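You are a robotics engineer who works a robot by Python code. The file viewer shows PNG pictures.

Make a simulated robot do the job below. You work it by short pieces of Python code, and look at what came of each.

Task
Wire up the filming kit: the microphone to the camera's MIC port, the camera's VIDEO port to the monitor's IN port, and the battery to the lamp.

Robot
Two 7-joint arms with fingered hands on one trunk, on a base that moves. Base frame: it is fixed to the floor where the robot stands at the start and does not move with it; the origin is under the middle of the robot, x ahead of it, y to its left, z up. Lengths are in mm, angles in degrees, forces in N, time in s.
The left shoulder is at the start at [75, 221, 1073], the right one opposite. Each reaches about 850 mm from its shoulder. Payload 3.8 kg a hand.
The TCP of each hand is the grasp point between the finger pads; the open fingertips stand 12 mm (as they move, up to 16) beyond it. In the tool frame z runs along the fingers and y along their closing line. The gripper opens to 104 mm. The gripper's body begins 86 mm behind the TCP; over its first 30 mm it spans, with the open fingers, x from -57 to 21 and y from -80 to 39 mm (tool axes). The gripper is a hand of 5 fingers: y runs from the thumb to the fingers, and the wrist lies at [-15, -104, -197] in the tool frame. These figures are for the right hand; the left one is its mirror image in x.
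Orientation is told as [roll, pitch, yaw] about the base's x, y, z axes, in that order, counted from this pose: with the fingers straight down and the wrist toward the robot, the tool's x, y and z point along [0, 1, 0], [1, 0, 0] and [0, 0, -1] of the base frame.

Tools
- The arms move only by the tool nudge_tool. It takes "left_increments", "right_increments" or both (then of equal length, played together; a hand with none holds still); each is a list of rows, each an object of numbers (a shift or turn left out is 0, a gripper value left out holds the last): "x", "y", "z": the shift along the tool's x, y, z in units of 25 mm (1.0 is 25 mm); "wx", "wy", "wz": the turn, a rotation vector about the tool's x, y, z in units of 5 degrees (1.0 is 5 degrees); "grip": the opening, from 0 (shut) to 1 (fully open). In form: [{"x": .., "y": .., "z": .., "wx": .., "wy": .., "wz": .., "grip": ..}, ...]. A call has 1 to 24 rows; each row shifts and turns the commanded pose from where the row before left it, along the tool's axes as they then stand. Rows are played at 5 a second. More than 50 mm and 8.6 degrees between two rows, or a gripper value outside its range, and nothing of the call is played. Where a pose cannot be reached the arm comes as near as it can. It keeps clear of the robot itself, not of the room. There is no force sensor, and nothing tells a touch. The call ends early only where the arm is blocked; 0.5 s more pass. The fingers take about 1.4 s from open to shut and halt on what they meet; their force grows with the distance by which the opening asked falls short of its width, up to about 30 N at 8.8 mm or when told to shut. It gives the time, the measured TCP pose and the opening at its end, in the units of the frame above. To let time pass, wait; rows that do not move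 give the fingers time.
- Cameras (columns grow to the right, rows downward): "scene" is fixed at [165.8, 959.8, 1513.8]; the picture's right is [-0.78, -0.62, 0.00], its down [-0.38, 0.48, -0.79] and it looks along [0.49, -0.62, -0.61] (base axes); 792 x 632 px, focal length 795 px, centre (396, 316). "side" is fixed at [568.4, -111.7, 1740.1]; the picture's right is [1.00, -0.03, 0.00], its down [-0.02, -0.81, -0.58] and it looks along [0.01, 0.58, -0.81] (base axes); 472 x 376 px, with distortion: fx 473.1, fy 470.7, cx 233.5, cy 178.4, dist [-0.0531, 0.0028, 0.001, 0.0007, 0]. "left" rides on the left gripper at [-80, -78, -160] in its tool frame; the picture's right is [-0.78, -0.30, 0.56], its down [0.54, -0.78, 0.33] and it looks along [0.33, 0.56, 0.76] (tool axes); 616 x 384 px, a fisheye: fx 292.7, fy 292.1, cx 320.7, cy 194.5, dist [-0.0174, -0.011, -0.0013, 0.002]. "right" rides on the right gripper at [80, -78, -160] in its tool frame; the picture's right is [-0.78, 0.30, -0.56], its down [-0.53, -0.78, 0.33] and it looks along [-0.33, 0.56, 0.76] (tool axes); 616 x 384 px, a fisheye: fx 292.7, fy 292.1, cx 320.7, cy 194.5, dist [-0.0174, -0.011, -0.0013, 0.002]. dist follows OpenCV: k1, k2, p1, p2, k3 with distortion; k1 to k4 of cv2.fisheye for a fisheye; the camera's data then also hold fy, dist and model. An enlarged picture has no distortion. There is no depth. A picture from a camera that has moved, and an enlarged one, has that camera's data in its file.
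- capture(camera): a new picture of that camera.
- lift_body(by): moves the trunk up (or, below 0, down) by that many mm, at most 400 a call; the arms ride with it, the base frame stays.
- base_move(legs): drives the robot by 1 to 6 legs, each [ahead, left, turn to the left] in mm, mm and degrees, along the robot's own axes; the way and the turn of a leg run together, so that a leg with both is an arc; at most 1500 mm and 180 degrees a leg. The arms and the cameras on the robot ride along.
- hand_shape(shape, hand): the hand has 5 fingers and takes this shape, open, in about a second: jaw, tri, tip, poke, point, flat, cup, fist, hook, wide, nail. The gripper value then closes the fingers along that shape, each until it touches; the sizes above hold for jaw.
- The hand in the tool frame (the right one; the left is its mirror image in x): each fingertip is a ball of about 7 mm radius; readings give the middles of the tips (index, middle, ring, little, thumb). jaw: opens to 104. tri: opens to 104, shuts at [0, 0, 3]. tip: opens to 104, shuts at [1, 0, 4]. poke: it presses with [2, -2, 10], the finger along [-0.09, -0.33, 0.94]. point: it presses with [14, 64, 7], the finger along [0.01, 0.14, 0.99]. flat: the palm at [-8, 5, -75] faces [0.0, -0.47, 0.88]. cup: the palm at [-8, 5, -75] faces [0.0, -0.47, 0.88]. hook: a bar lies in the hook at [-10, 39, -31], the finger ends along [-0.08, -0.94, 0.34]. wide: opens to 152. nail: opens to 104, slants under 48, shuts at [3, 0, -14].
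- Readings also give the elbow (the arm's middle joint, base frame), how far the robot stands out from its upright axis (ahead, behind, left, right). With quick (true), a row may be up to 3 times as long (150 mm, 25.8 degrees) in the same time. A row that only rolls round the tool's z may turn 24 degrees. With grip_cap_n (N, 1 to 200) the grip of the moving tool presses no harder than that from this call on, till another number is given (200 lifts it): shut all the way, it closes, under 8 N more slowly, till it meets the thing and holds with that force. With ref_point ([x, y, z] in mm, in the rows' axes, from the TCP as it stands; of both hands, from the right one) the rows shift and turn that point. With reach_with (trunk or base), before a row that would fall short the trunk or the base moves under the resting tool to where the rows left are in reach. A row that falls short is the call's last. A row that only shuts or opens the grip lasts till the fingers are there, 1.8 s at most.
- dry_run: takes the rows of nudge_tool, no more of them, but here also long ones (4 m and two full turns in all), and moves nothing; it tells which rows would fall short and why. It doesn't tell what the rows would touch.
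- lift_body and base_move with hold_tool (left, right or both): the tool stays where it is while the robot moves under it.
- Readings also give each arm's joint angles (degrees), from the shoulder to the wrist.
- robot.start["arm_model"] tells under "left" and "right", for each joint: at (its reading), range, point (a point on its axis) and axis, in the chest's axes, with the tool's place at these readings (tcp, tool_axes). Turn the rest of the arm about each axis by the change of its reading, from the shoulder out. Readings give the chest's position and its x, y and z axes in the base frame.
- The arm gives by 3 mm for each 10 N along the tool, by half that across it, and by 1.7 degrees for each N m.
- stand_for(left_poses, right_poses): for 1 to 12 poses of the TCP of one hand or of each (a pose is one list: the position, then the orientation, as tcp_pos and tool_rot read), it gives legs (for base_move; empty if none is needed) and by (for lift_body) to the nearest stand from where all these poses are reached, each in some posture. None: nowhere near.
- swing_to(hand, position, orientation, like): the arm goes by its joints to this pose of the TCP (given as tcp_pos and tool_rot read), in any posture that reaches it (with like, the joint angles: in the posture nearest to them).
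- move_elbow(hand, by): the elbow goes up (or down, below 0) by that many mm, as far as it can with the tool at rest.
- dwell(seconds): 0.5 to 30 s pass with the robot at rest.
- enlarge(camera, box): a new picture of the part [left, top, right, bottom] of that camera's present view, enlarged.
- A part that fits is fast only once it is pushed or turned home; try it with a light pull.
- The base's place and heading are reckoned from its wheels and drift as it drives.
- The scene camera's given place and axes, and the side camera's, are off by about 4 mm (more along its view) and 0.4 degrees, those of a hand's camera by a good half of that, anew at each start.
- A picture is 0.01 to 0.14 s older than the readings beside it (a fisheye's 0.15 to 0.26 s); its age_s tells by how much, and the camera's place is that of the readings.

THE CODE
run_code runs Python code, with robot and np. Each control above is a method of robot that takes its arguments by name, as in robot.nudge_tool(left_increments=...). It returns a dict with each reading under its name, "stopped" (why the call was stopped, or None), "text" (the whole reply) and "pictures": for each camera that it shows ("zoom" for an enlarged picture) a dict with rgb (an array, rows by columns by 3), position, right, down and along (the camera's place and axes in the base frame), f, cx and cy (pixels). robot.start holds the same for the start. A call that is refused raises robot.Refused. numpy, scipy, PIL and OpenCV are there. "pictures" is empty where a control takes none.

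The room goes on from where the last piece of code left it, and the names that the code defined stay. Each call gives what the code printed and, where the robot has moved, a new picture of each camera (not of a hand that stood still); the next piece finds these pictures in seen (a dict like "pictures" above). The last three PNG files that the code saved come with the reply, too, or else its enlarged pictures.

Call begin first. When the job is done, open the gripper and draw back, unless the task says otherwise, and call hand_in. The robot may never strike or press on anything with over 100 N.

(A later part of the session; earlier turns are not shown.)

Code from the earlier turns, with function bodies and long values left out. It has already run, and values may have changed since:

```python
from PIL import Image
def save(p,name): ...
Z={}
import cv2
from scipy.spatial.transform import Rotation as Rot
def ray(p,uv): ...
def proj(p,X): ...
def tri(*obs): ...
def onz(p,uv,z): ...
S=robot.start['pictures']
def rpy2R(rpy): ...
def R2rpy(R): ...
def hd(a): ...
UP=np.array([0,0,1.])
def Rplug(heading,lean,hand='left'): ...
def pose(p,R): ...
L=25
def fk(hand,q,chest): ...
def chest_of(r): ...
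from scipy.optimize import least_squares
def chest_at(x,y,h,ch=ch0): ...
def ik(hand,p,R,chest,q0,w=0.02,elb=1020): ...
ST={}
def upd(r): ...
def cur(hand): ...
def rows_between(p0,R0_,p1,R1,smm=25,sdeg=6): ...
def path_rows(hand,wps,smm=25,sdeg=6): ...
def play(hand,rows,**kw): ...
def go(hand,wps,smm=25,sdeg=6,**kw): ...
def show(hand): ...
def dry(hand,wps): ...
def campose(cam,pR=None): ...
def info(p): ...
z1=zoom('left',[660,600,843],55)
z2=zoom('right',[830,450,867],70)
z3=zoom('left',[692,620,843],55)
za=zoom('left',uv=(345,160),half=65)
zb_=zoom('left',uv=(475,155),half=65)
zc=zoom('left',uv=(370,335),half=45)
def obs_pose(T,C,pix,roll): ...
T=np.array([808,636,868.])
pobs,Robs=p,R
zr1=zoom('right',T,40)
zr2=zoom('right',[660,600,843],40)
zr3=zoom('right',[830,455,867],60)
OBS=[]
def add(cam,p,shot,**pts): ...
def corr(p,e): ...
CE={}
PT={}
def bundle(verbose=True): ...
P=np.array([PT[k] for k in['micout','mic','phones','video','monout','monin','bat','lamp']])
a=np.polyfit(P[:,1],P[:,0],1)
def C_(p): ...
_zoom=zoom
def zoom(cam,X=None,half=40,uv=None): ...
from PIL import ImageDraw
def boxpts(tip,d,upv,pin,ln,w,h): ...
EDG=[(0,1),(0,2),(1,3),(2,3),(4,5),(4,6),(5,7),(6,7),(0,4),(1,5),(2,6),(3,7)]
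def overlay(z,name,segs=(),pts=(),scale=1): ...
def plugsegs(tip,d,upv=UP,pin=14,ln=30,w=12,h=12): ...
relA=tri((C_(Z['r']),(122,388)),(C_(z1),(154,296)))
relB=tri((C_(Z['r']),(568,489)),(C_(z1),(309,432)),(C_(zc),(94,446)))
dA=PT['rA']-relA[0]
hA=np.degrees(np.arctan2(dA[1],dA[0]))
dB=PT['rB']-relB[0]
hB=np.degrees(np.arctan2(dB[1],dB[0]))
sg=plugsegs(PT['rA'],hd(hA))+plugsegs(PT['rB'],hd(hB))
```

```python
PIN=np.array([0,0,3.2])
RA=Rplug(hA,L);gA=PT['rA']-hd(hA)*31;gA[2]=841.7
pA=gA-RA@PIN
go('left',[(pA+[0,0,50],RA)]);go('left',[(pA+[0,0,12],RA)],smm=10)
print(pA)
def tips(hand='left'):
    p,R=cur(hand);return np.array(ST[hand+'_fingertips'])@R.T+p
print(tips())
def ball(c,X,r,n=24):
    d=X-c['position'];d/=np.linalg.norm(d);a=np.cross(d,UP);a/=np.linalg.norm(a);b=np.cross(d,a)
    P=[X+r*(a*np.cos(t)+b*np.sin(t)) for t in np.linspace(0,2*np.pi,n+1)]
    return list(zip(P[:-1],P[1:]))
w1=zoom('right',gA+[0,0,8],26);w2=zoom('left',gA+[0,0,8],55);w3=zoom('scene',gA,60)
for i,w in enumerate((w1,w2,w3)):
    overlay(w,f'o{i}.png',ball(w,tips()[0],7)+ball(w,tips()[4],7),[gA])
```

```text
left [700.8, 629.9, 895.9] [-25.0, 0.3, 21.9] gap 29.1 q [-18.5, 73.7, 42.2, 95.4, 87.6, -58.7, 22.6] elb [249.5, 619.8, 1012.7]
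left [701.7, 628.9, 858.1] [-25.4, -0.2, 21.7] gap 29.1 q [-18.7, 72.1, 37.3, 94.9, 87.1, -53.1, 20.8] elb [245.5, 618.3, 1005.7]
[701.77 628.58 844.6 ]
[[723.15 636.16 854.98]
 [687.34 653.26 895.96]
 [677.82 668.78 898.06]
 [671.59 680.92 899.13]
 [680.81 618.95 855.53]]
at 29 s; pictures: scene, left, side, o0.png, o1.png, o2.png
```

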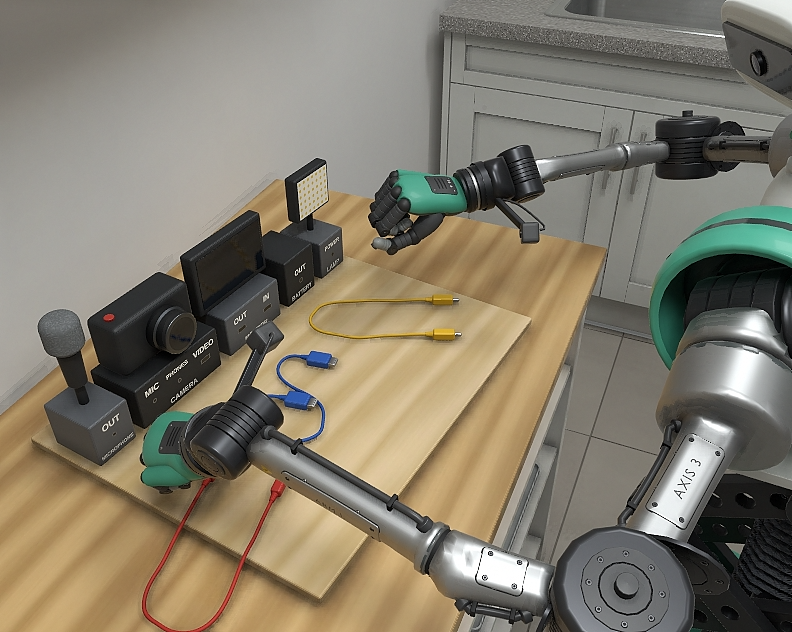

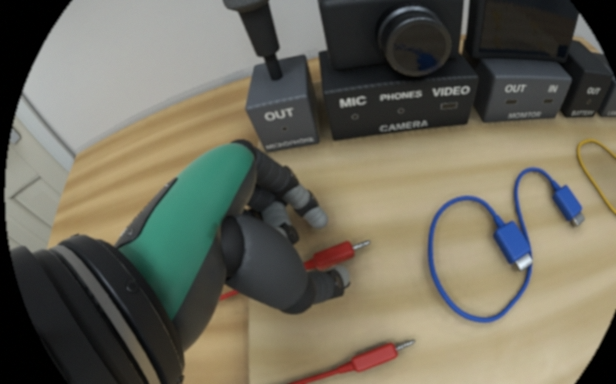

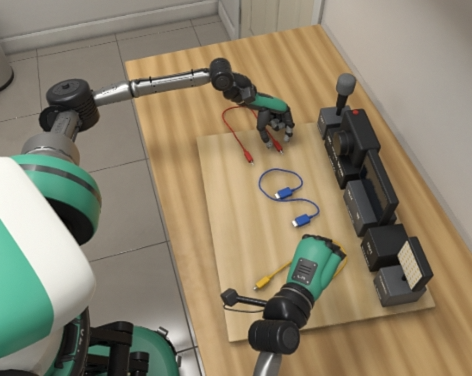

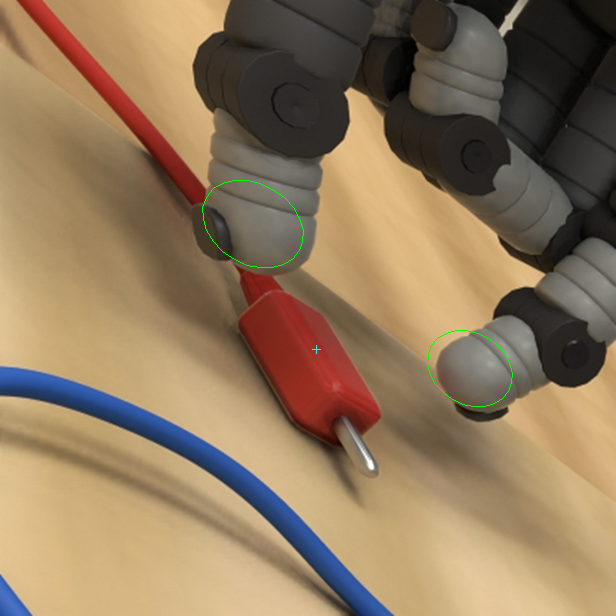

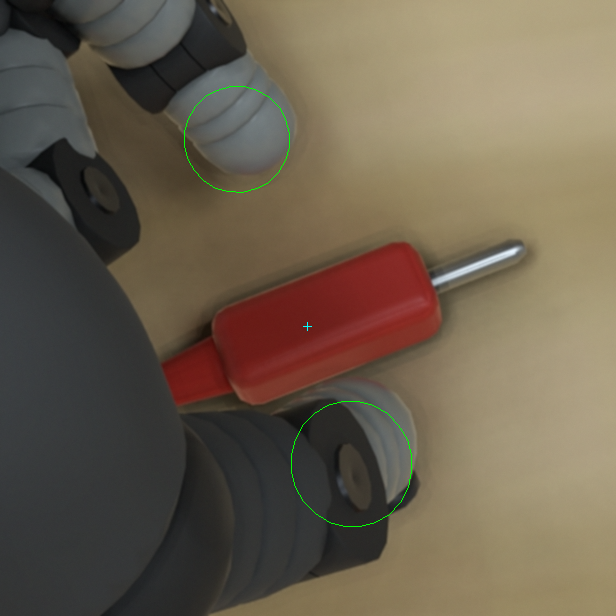

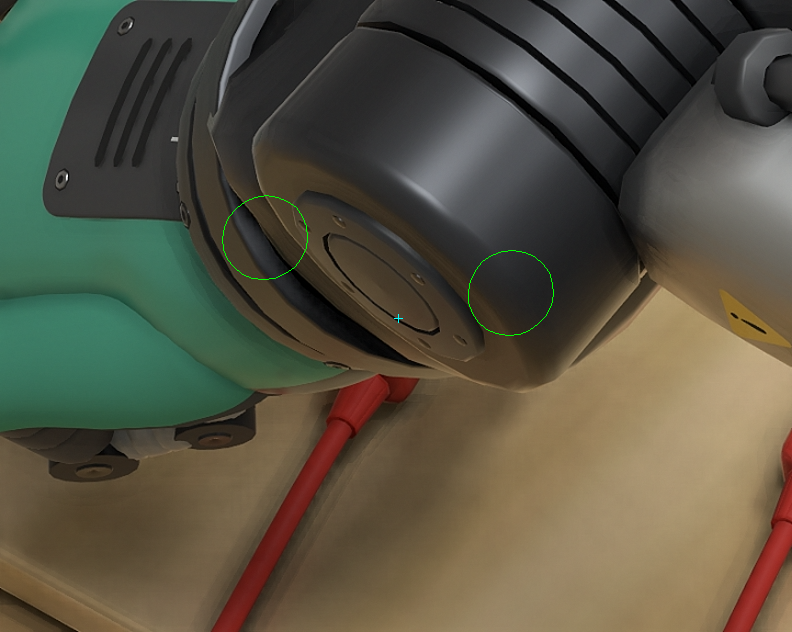

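```python
def rect(z,X,span=60,N=640,upv=UP):
    c=C_(z);d=np.array(X,float)-c['position'];dist=np.linalg.norm(d);d/=dist
    dn=-(upv-d*(d@upv));dn/=np.linalg.norm(dn);rt=np.cross(dn,d);f=N*dist/span
    Kn=np.array([[f,0,N/2],[0,f,N/2],[0,0,1]]);Ko=np.array([[c['f'],0,c['cx']],[0,c['f'],c['cy']],[0,0,1]])
    H=Ko@np.array([c['right'],c['down'],c['along']])@np.array([rt,dn,d]).T@np.linalg.inv(Kn)
    T_=np.array([[1,0,.5],[0,1,.5],[0,0,1]])
    im=cv2.warpPerspective(z['rgb'],np.linalg.inv(T_)@H@T_,(N,N),flags=cv2.INTER_CUBIC|cv2.WARP_INVERSE_MAP)
    return dict(rgb=im,position=c['position'],right=rt,down=dn,along=d,f=f,cx=N/2,cy=N/2,done=True,cam=z.get('cam'))
_C=C_
def C_(p): return p if p.get('done') else _C(p)
def view(cam,X,span=60,upv=None,N=640):
    c=corr(campose(cam),CE[cam]);dist=np.linalg.norm(np.array(X)-c['position'])
    half=max(span*0.72/dist*c['f'],{'scene':50,'side':32}.get(cam,20))
    if cam in('scene','side'): half=max(half,span*0.72/dist*c['f']*1.25)
    if upv is None: upv=UP if cam!='left' else -cur('left')[1][:,0]*np.array([1,1,0])
    return rect(zoom(cam,X,half),X,span,N,upv)
PIN=np.array([-0.5,1.5,3.2])
pA=gA-RA@PIN
upd(robot.nudge_tool(left_increments=[{'grip':0.23}]))
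go('left',[(pA+[0,0,4],RA)],smm=4);go('left',[(pA,RA)],smm=2)
print(pA,tips()[[0,4]])
w1=view('right',gA,70);w2=view('left',gA,70)
for i,w in enumerate((w1,w2)):
    overlay(w,f'o{i}.png',ball(w,tips()[0],7)+ball(w,tips()[4],7),[gA])
```

```text
left [700.7, 627.0, 848.0] [-24.9, -0.1, 22.4] gap 23.4 q [-19.1, 71.7, 36.4, 95.4, 85.7, -52.0, 21.9] elb [244.8, 615.8, 1005.0]
left [700.6, 627.8, 848.0] [-24.9, -0.2, 22.4] gap 23.6 q [-19.1, 71.6, 36.3, 95.1, 85.9, -51.9, 21.3] elb [243.4, 615.6, 1001.8]
[700.21 628.44 844.39] [[719.08 633.64 844.53]
 [683.33 618.3  845.32]]
at 31 s; pictures: scene, left, side, o0.png, o1.png
```

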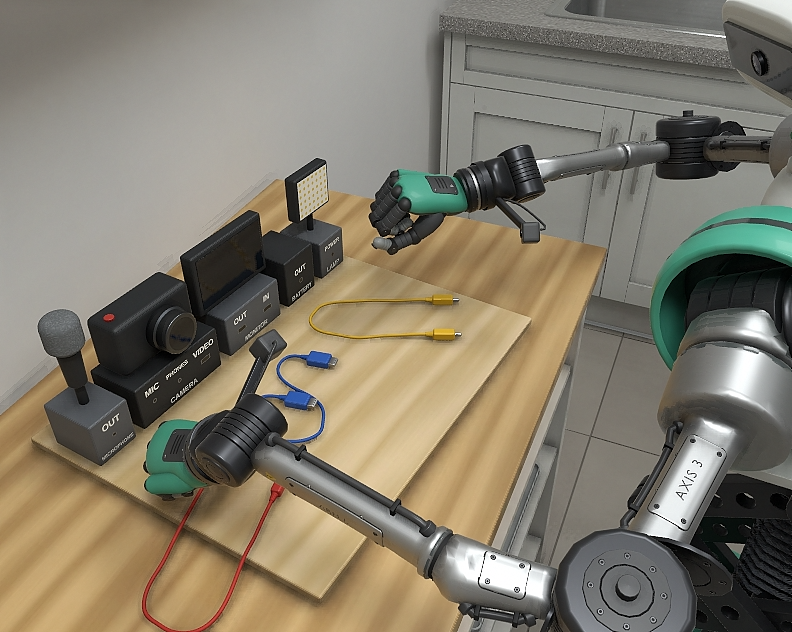

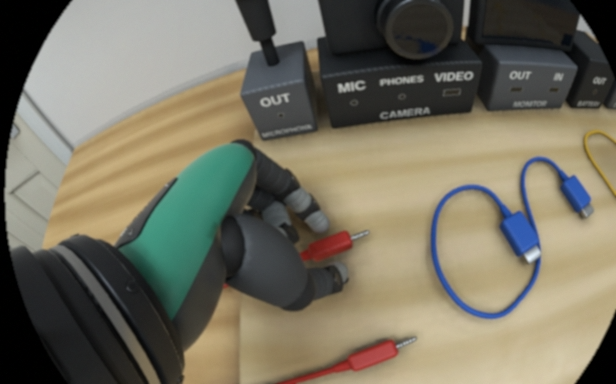

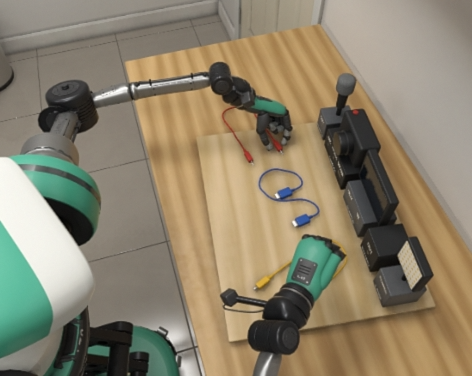

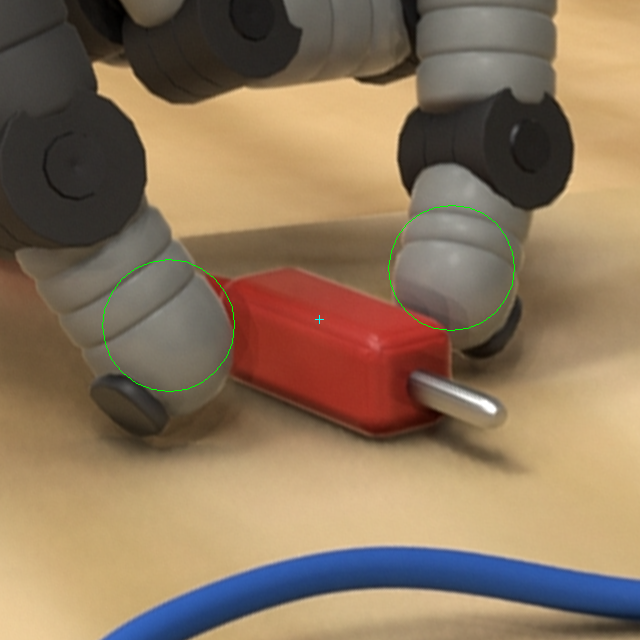

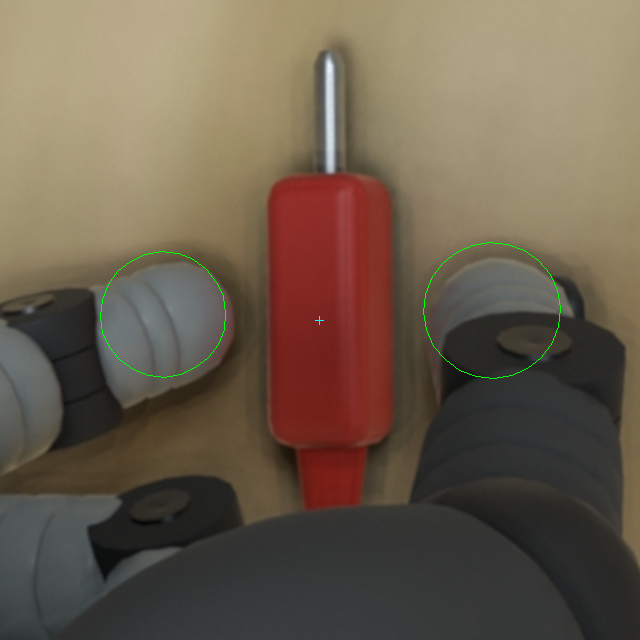

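```python
def rel(hand,d,smm=5,**kw):
    p,R=cur(hand);return go(hand,[(p+np.array(d,float),R)],smm=smm,**kw)
rel('left',[0,0,2.5])
r=upd(robot.nudge_tool(left_increments=[{'grip':0.0},{},{},{}],grip_cap_n=12));show('left');print(ST['left_fingertips'])
w1=view('right',gA,70);w2=view('left',gA,70)
for i,w in enumerate((w1,w2)):
    overlay(w,f'o{i}.png',[],[gA])
```

```text
left [701.1, 627.3, 848.2] [-24.9, 0.1, 21.7] gap 23.9 q [-18.8, 71.9, 36.0, 94.8, 86.5, -52.1, 20.8] elb [244.8, 616.2, 1003.0]
left [700.5, 628.4, 846.2] [-24.9, 0.0, 21.7] gap 7.9 q [-18.9, 71.7, 36.2, 95.0, 86.4, -52.1, 20.7] elb [247.2, 616.7, 1003.2]
[[-1.8, 10.4, 4.0], [8.0, -2.1, -57.4], [25.1, -5.7, -63.4], [37.3, -5.9, -70.2], [0.1, -12.2, 2.9]]
at 35 s; pictures: scene, left, side, o0.png, o1.png
```

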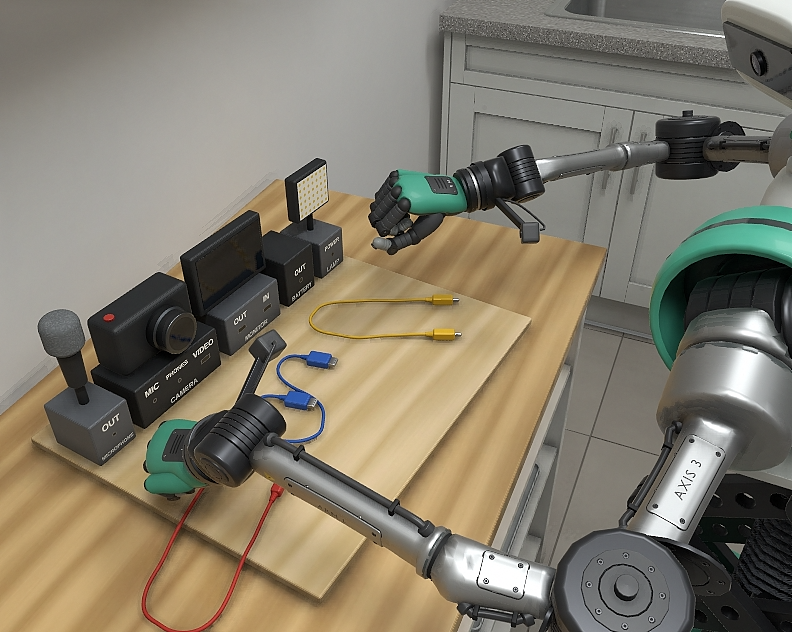

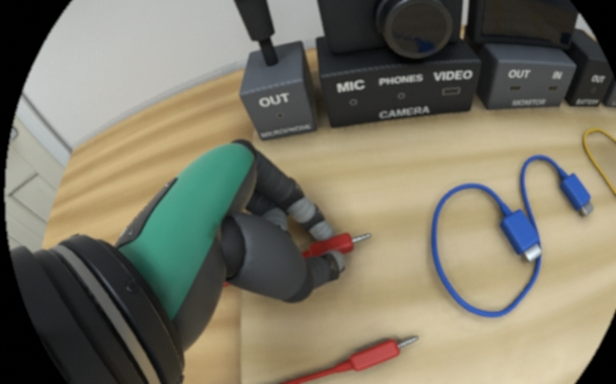

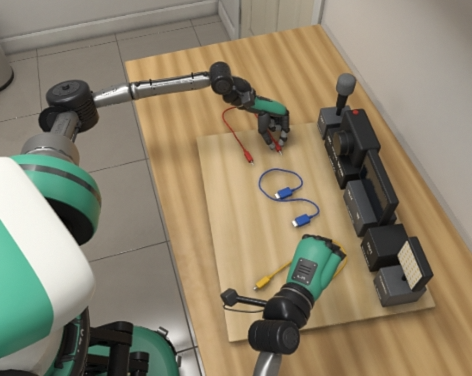

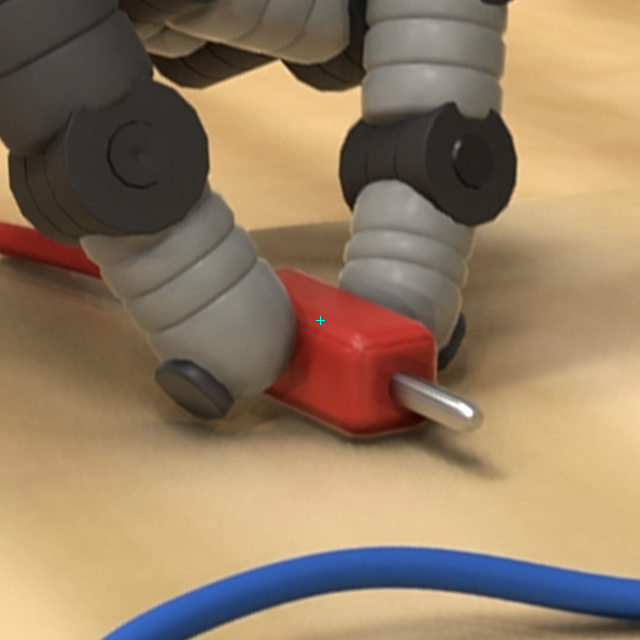

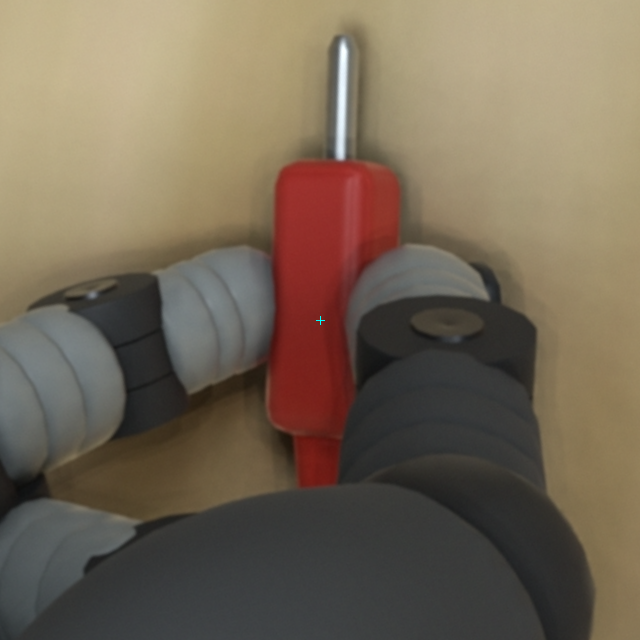

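```python
r=upd(robot.nudge_tool(left_increments=[{'grip':0.0},{},{}],grip_cap_n=22));show('left')
rel('left',[0,0,30],smm=6)
print(ST['left_fingertips'])
def pinch(hand='left'):
    p,R=cur(hand);return p+R@PIN
w1=view('right',pinch(),80);w2=view('left',pinch(),80)
for i,w in enumerate((w1,w2)):
    overlay(w,f'o{i}.png',[],[pinch()])
```

```text
left [700.3, 628.5, 846.1] [-24.9, 0.0, 21.7] gap 6.5 q [-18.9, 71.7, 36.2, 95.0, 86.4, -52.2, 20.7] elb [247.2, 616.7, 1003.2]
left [700.0, 627.9, 874.3] [-24.9, 0.0, 21.7] gap 6.4 q [-18.1, 71.9, 39.8, 96.0, 86.1, -56.5, 22.0] elb [246.3, 616.7, 1005.8]
[[-1.7, 9.8, 3.5], [8.0, -2.1, -57.4], [24.7, -4.7, -65.4], [37.0, -6.3, -70.1], [-1.7, -12.2, 3.3]]
at 37 s; pictures: scene, left, side, o0.png, o1.png
```

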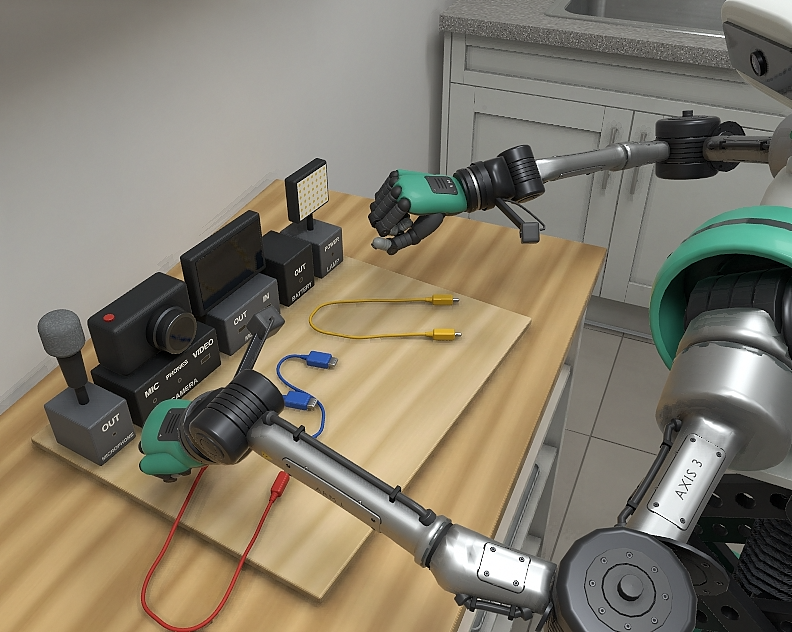

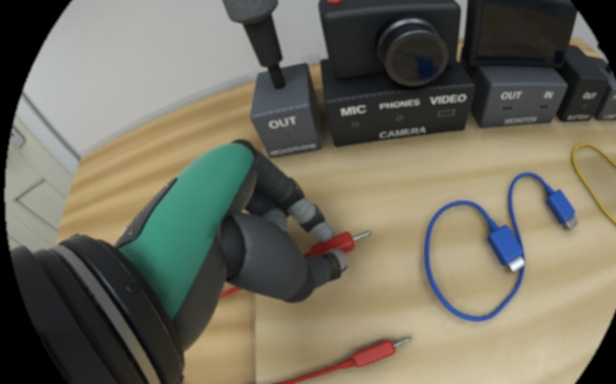

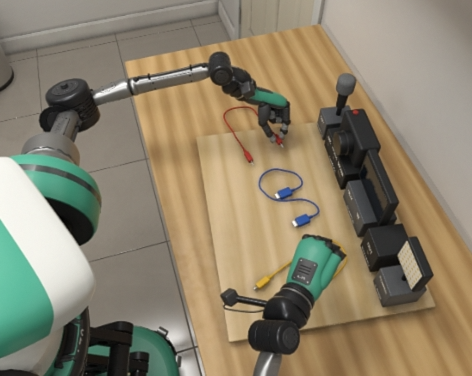

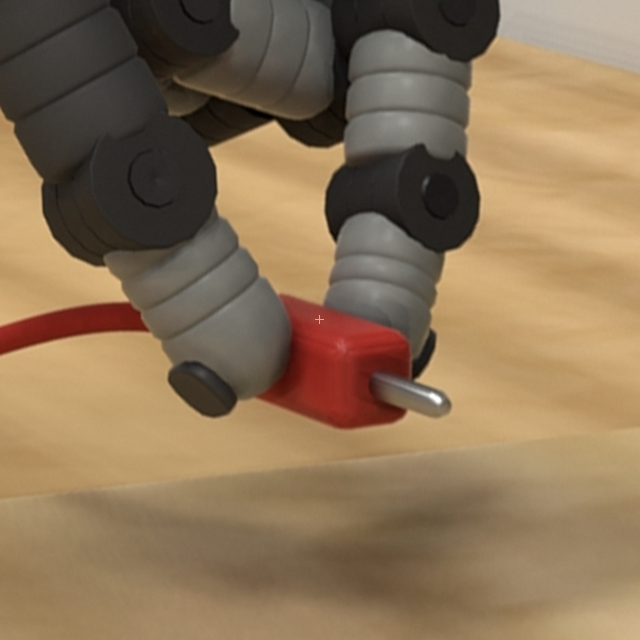

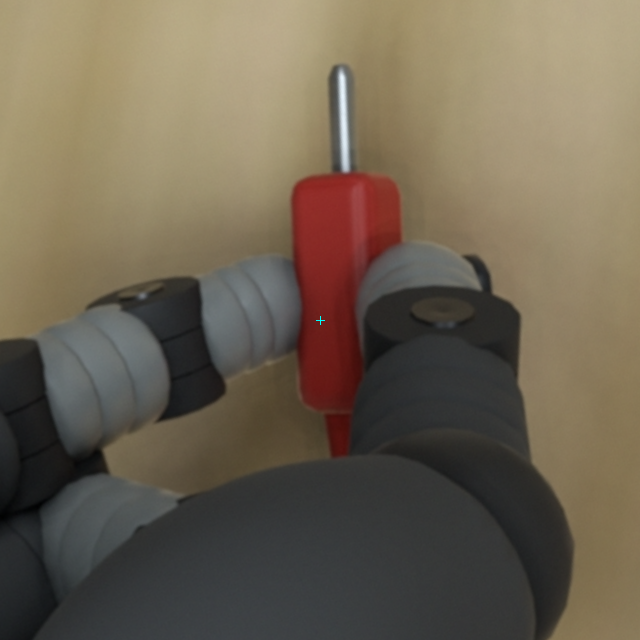

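```python
HD=7.72;u=hd(HD);v=hd(HD+90)
RI=Rplug(HD,L)
tgt=PT['micout']-u*(45+31)+UP*8
wps=[(cur('left')[0]+[5,10,15],Rplug(-35,L)),(tgt-RI@PIN+UP*10,RI)]
dry('left',wps)
go('left',wps[:1],smm=10,sdeg=4)
go('left',wps[1:],smm=10,sdeg=4)
print(ST['left_fingertips'])
w1=view('right',pinch()+u*25,110);w2=view('left',pinch()+u*25,110);w3=view('scene',pinch()+u*25,110)
for i,w in enumerate((w1,w2,w3)):
    overlay(w,f'o{i}.png',[],[pinch(),PT['micout']])
```

```text
every row is in reach
left fingertips at the last pose, as now bent (base frame): [[737.0, 670.0, 882.0], [704.0, 654.0, 936.0], [687.0, 650.0, 934.0], [674.0, 647.0, 934.0], [741.0, 649.0, 884.0]]
left [705.6, 638.5, 890.4] [-25.1, 0.1, 55.2] gap 7.2 q [-22.3, 72.2, 43.2, 109.4, 53.9, -64.3, 74.0] elb [240.5, 618.1, 1007.2]
left [735.4, 660.3, 884.6] [-24.9, 0.1, 97.8] gap 7.2 q [-27.5, 104.2, 30.1, 100.6, 54.1, -78.3, 134.1] elb [334.8, 613.1, 1127.7]
[[-0.9, 8.9, 4.4], [8.1, -1.9, -59.0], [24.7, -4.7, -65.4], [37.2, -4.7, -71.2], [-1.7, -12.2, 3.3]]
at 42 s; pictures: scene, left, side, o0.png, o1.png, o2.png
```

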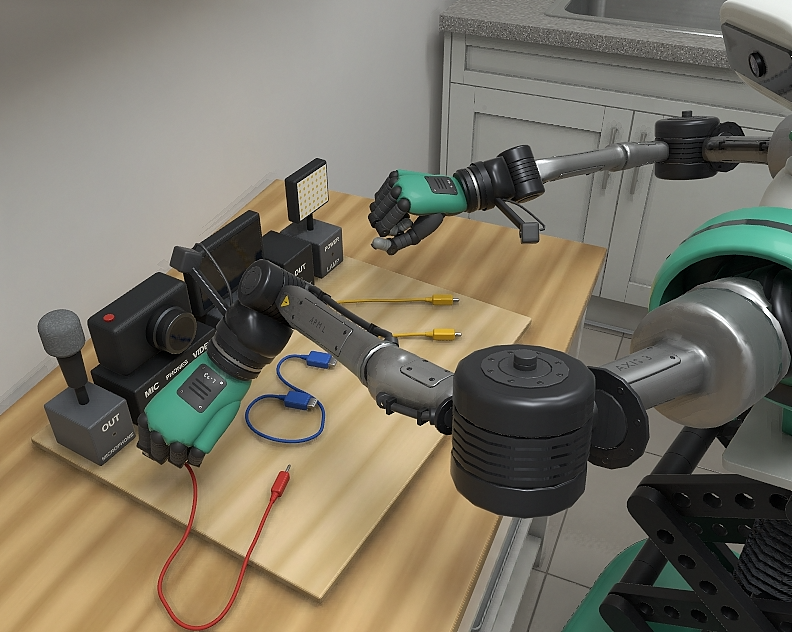

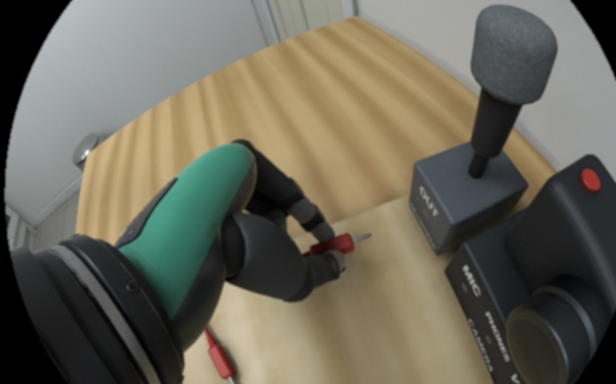

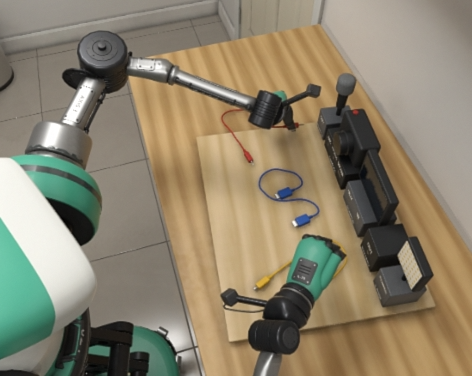

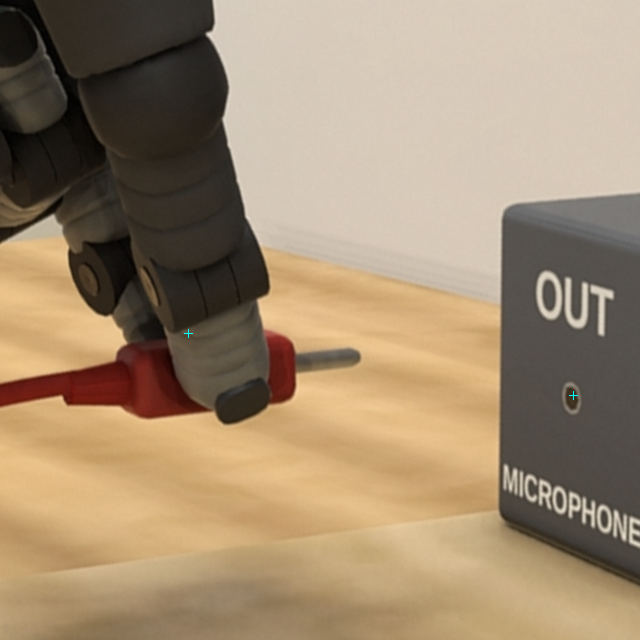

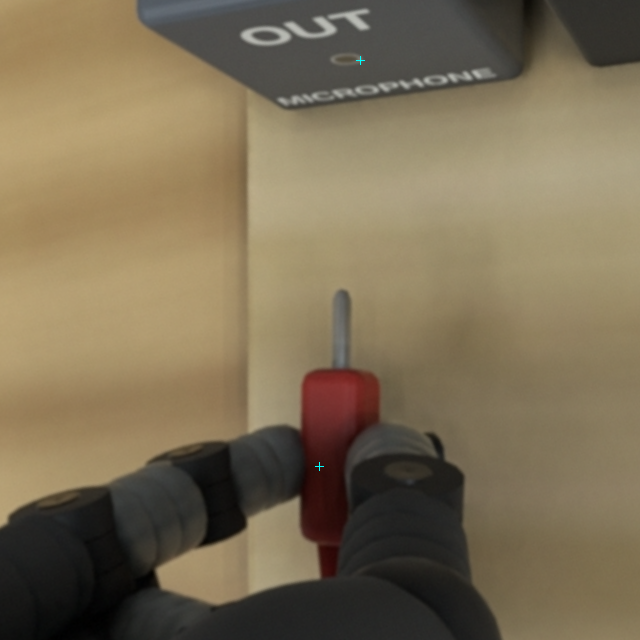

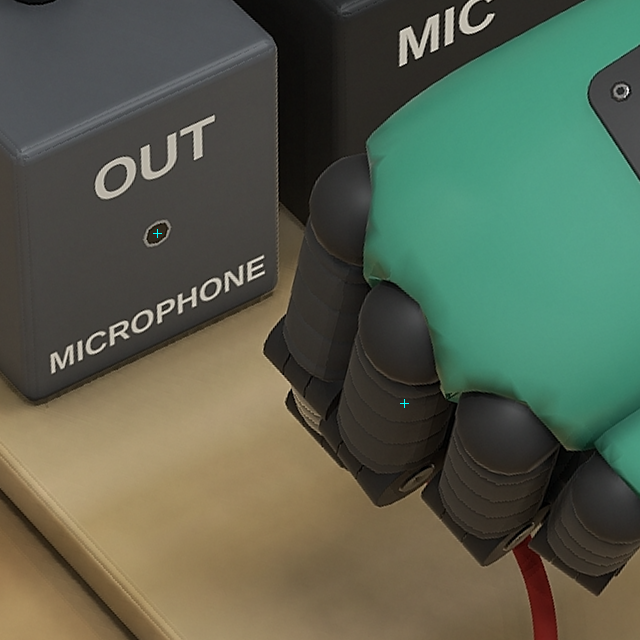

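```python
def axis2(a,la,b,lb):
    n1=np.cross(ray(a,la[0])[1],ray(a,la[1])[1]);n2=np.cross(ray(b,lb[0])[1],ray(b,lb[1])[1])
    d=np.cross(n1,n2);d/=np.linalg.norm(d)
    return d if d@(-cur('left')[1][:,0])>0 else -d
def ang(d): return np.degrees(np.arctan2(d[1],d[0])).round(2),np.degrees(np.arcsin(d[2])).round(2)
UVW=np.array([u,v,UP])
port,e1=tri((w1,(571.5,398.5)),(w2,(346,59)));tip,e2=tri((w1,(361,356)),(w2,(342,289)))
d=axis2(w1,[(361,356),(65,388)],w2,[(342,289),(341,368)])
print(port,e1,tip,e2,UVW@(port-tip),ang(d))
sg=plugsegs(tip,d,w=11,h=11)+[(tip,tip-d*54)]
w1b=view('right',tip-d*22,65);w2b=view('left',tip-d*22,65)
overlay(w1b,'o0.png',sg);overlay(w2b,'o1.png',sg)
```

```text
[814.02 675.87 861.72] [0.36 0.36] [768.47 664.68 875.28] [0.54 0.54] [ 46.64   4.97 -13.56] (np.float64(6.91), np.float64(0.07))
at 42 s; pictures: o0.png, o1.png
```

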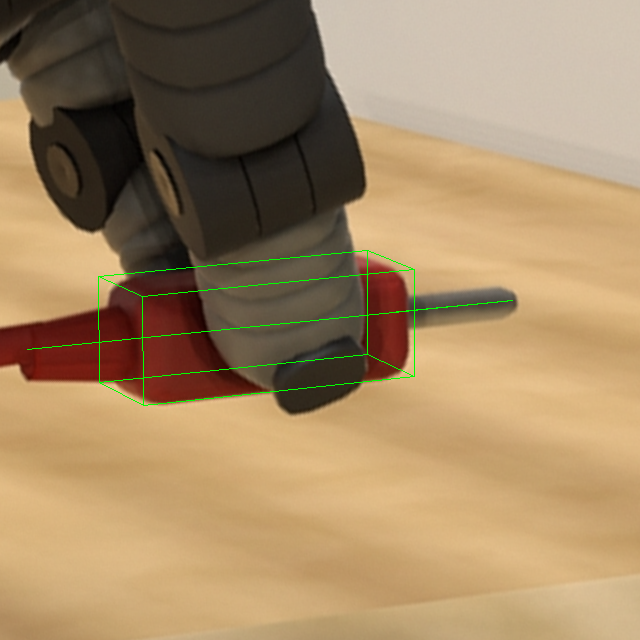

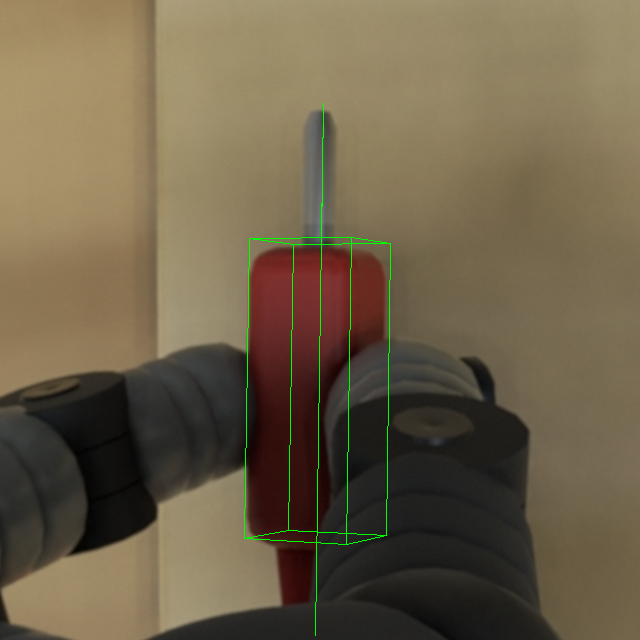

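```python
def move_tip(tip,d,tip1,d1=None,smm=5,hand='left'):
    p,R=cur(hand)
    Q=np.eye(3)
    if d1 is not None:
        ax=np.cross(d,d1);Q=Rot.from_rotvec(ax/max(np.linalg.norm(ax),1e-9)*np.arcsin(min(1,np.linalg.norm(ax)))).as_matrix()
    return go(hand,[(tip1+Q@(p-tip),Q@R)],smm=smm,sdeg=2)
move_tip(tip,d,port-u*6,u)
def look(X,span=50,cams=('right','left','scene')):
    W=[view(c,X,span) for c in cams]
    for i,w in enumerate(W): overlay(w,f'o{i}.png')
    return W
w1,w2,w3=look(port-u*10)
```

```text
left [775.1, 669.2, 869.5] [-24.7, 0.2, 98.4] gap 7.2 q [-39.5, 113.3, 35.8, 89.0, 59.2, -71.8, 134.8] elb [382.8, 596.3, 1138.9]
at 44 s; pictures: scene, left, side, o0.png, o1.png, o2.png
```

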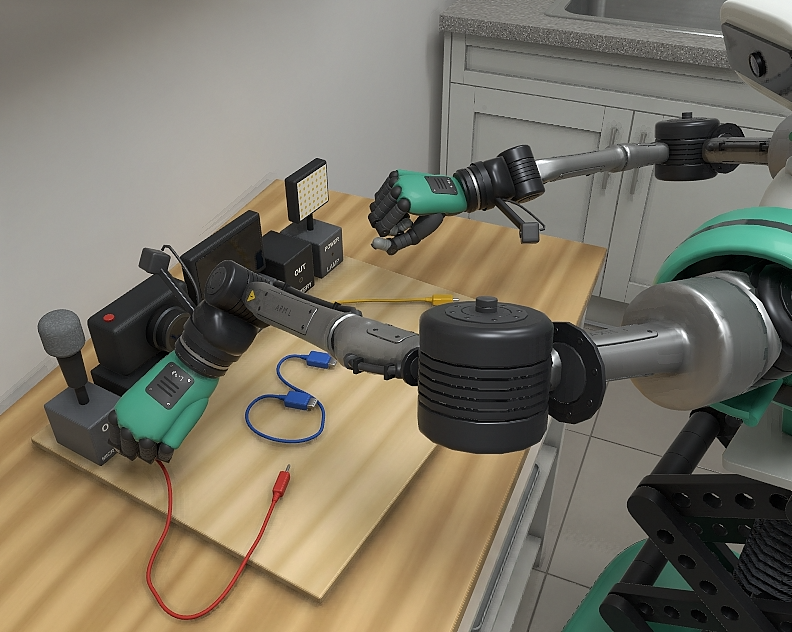

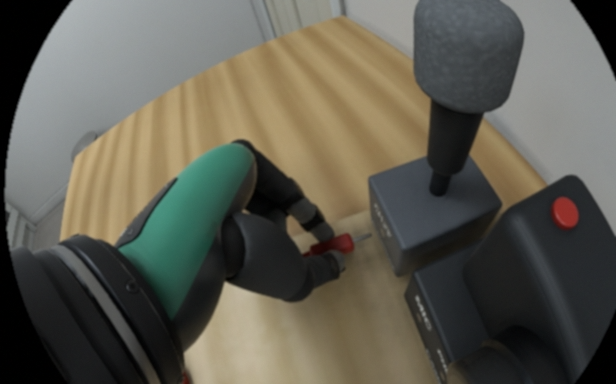

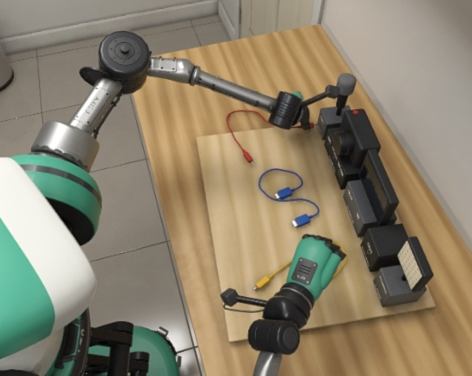

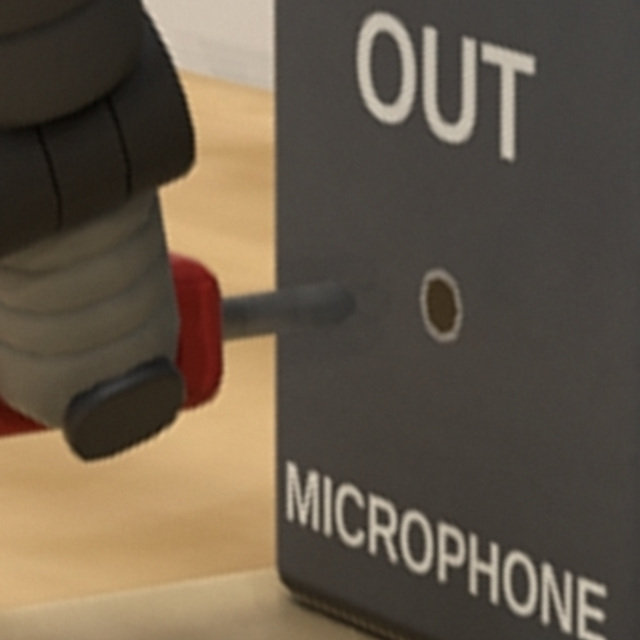

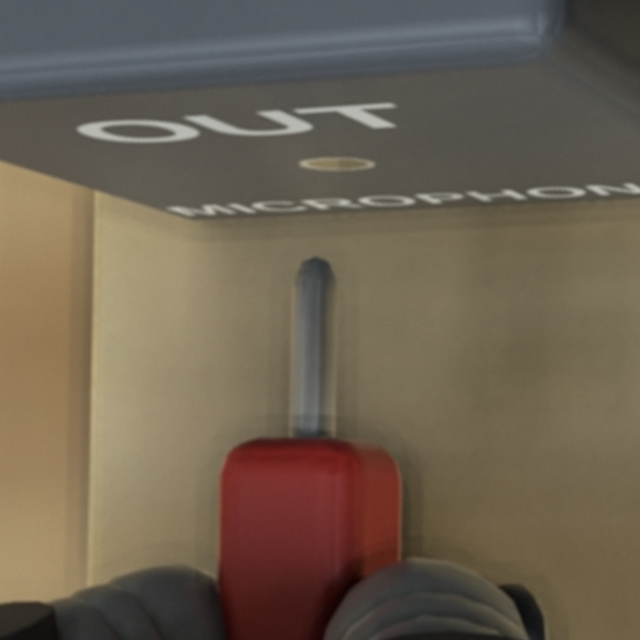

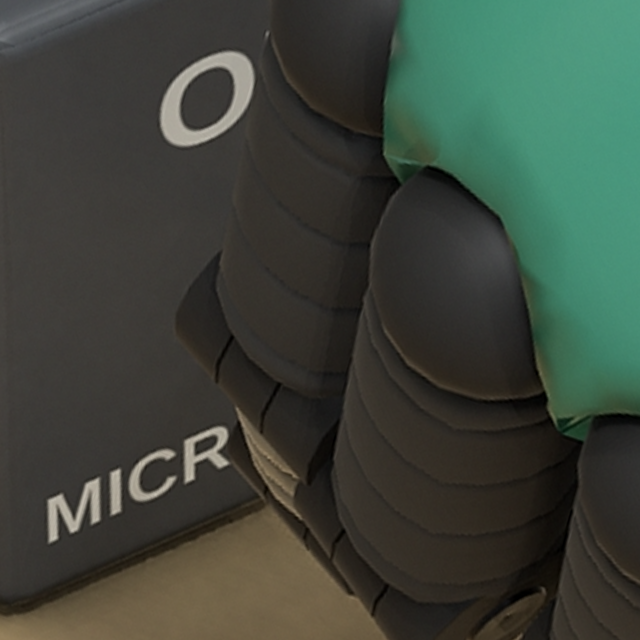

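```python
def meas(w1,w2,p1,p2,t1,t2):
    port,e1=tri((w1,p1),(w2,p2));tip,e2=tri((w1,t1),(w2,t2))
    print('port',port,e1[0].round(2),'tip',tip,e2[0].round(2),'port-tip uvw',UVW@(port-tip))
    return port,tip
port,tip=meas(w1,w2,(441,305),(337.5,164),(357,300),(315,257))
print(ang(axis2(w1,[(357,300),(224,317)],w2,[(315,257),(313,435)])))
move_tip(tip,u,port-u*2.0,smm=2)
w1,w2=look(port-u*6,36,('right','left'))
```

```text
port [815.76 675.28 861.62] 0.78 tip [808.39 675.56 862.64] 0.58 port-tip uvw [ 7.26 -1.27 -1.02]
(np.float64(8.04), np.float64(-0.54))
left [778.8, 668.5, 869.8] [-24.7, 0.2, 98.5] gap 7.2 q [-40.4, 114.4, 36.1, 87.8, 59.9, -71.2, 134.9] elb [389.5, 591.9, 1139.2]
at 45 s; pictures: scene, left, side, o0.png, o1.png
```

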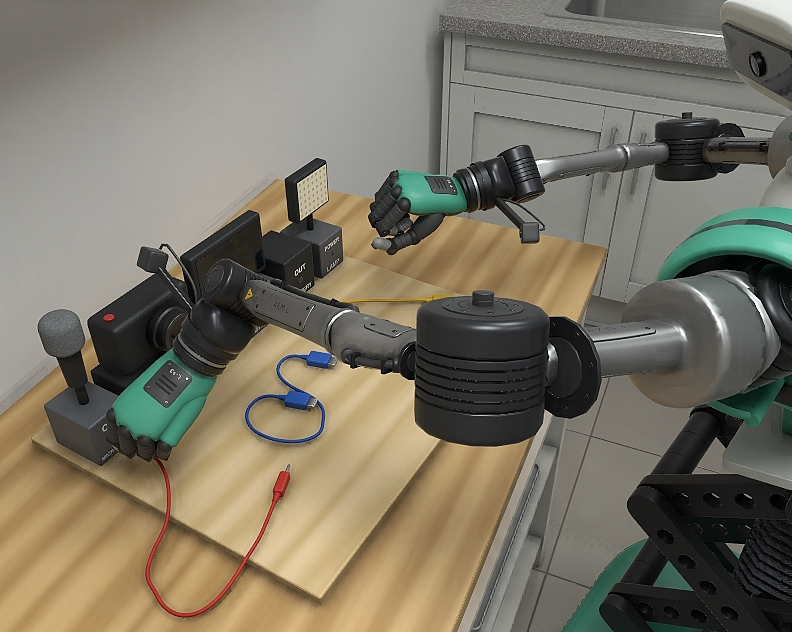

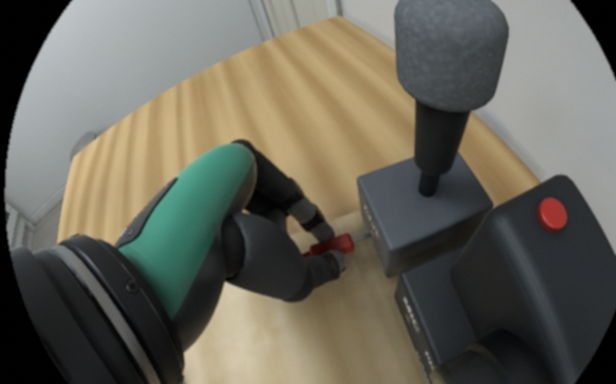

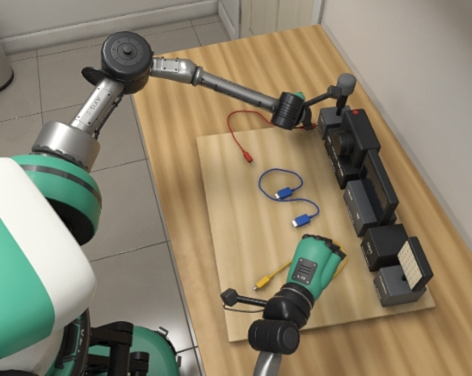

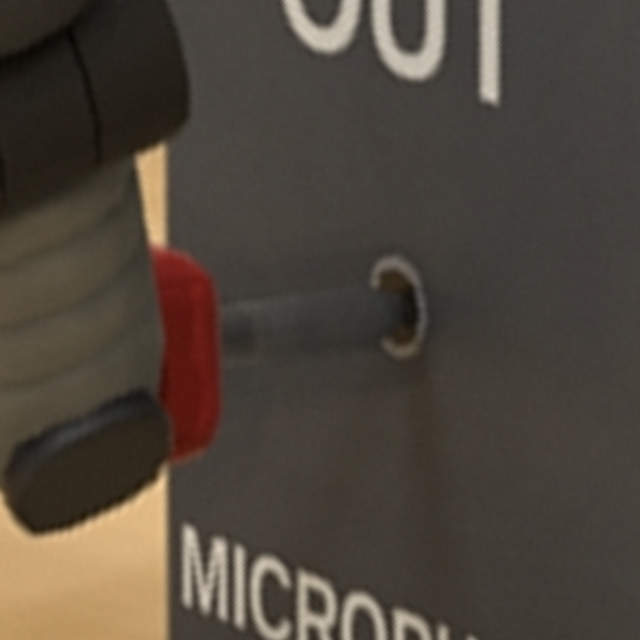

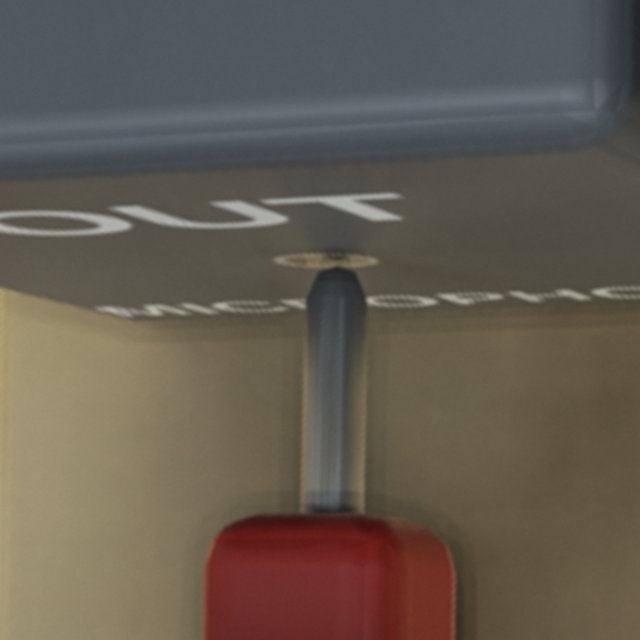

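```python
def step(du=0,dv=0,dw=0,smm=1.5,hand='left',**kw):
    return rel(hand,u*du+v*dv+UP*dw,smm=smm,**kw)
step(0.5,0.5,0);step(4.5)
w1,w2=look(port-u*8,44,('right','left'))
```

```text
left [780.6, 670.0, 869.8] [-24.7, 0.2, 98.5] gap 7.2 q [-40.6, 114.5, 36.1, 87.4, 60.0, -71.0, 134.7] elb [388.6, 590.4, 1139.0]
left [784.2, 670.6, 869.1] [-24.7, 0.1, 98.5] gap 7.4 q [-41.3, 115.5, 36.3, 86.3, 60.7, -70.5, 134.6] elb [390.7, 591.5, 1139.5]
at 47 s; pictures: scene, left, side, o0.png, o1.png
```

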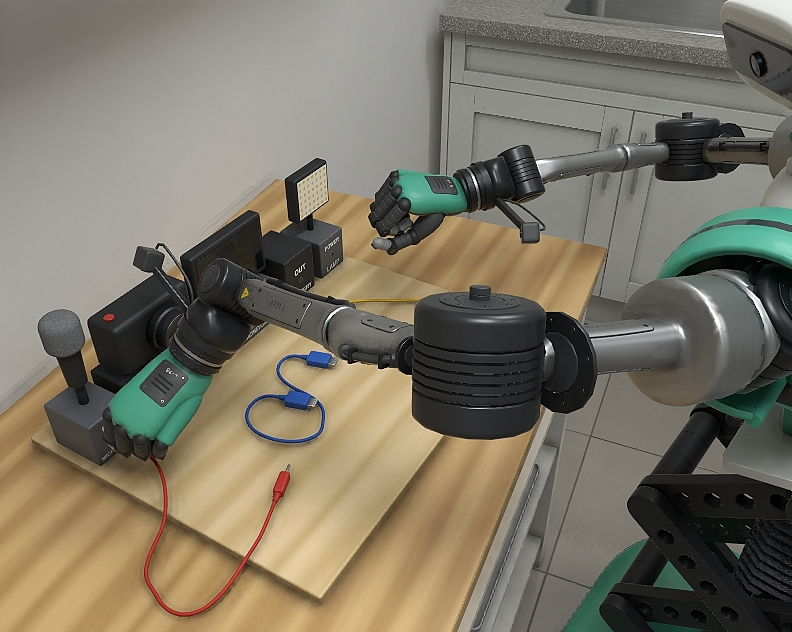

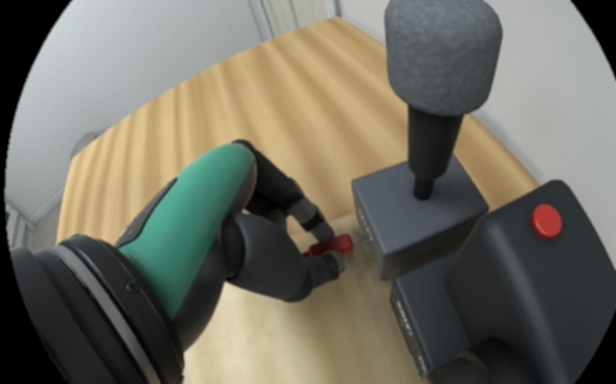

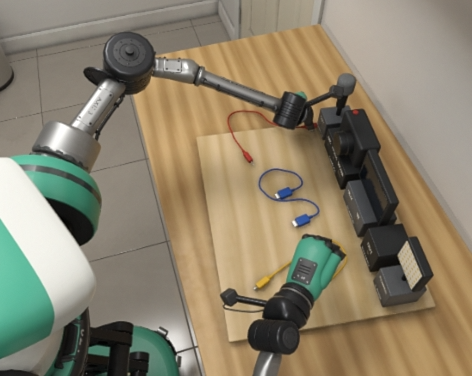

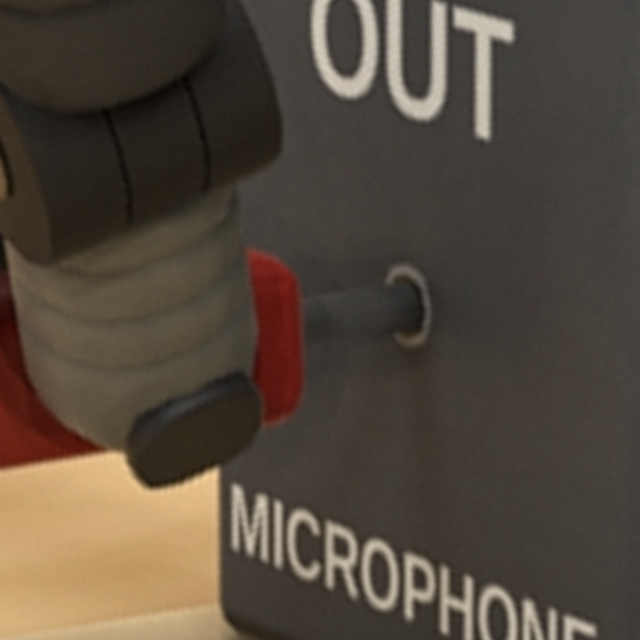

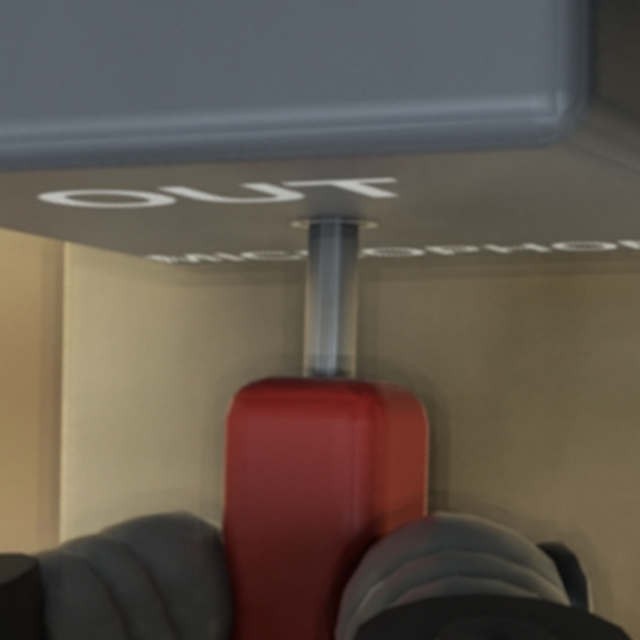

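```python
step(9)
print(ST['left_fingertips'])
w1,w2,w3=look(port-u*10,50,('right','left','side'))
```

```text
left [790.9, 672.2, 870.8] [-24.5, 0.1, 98.6] gap 6.6 q [-42.6, 117.2, 36.7, 83.9, 62.1, -69.8, 134.0] elb [398.1, 587.6, 1139.7]
[[-0.9, 8.9, 4.4], [8.1, -1.9, -59.0], [24.7, -4.7, -65.4], [37.2, -4.7, -71.2], [1.1, -10.5, 2.2]]
at 48 s; pictures: scene, left, side, o0.png, o1.png, o2.png
```

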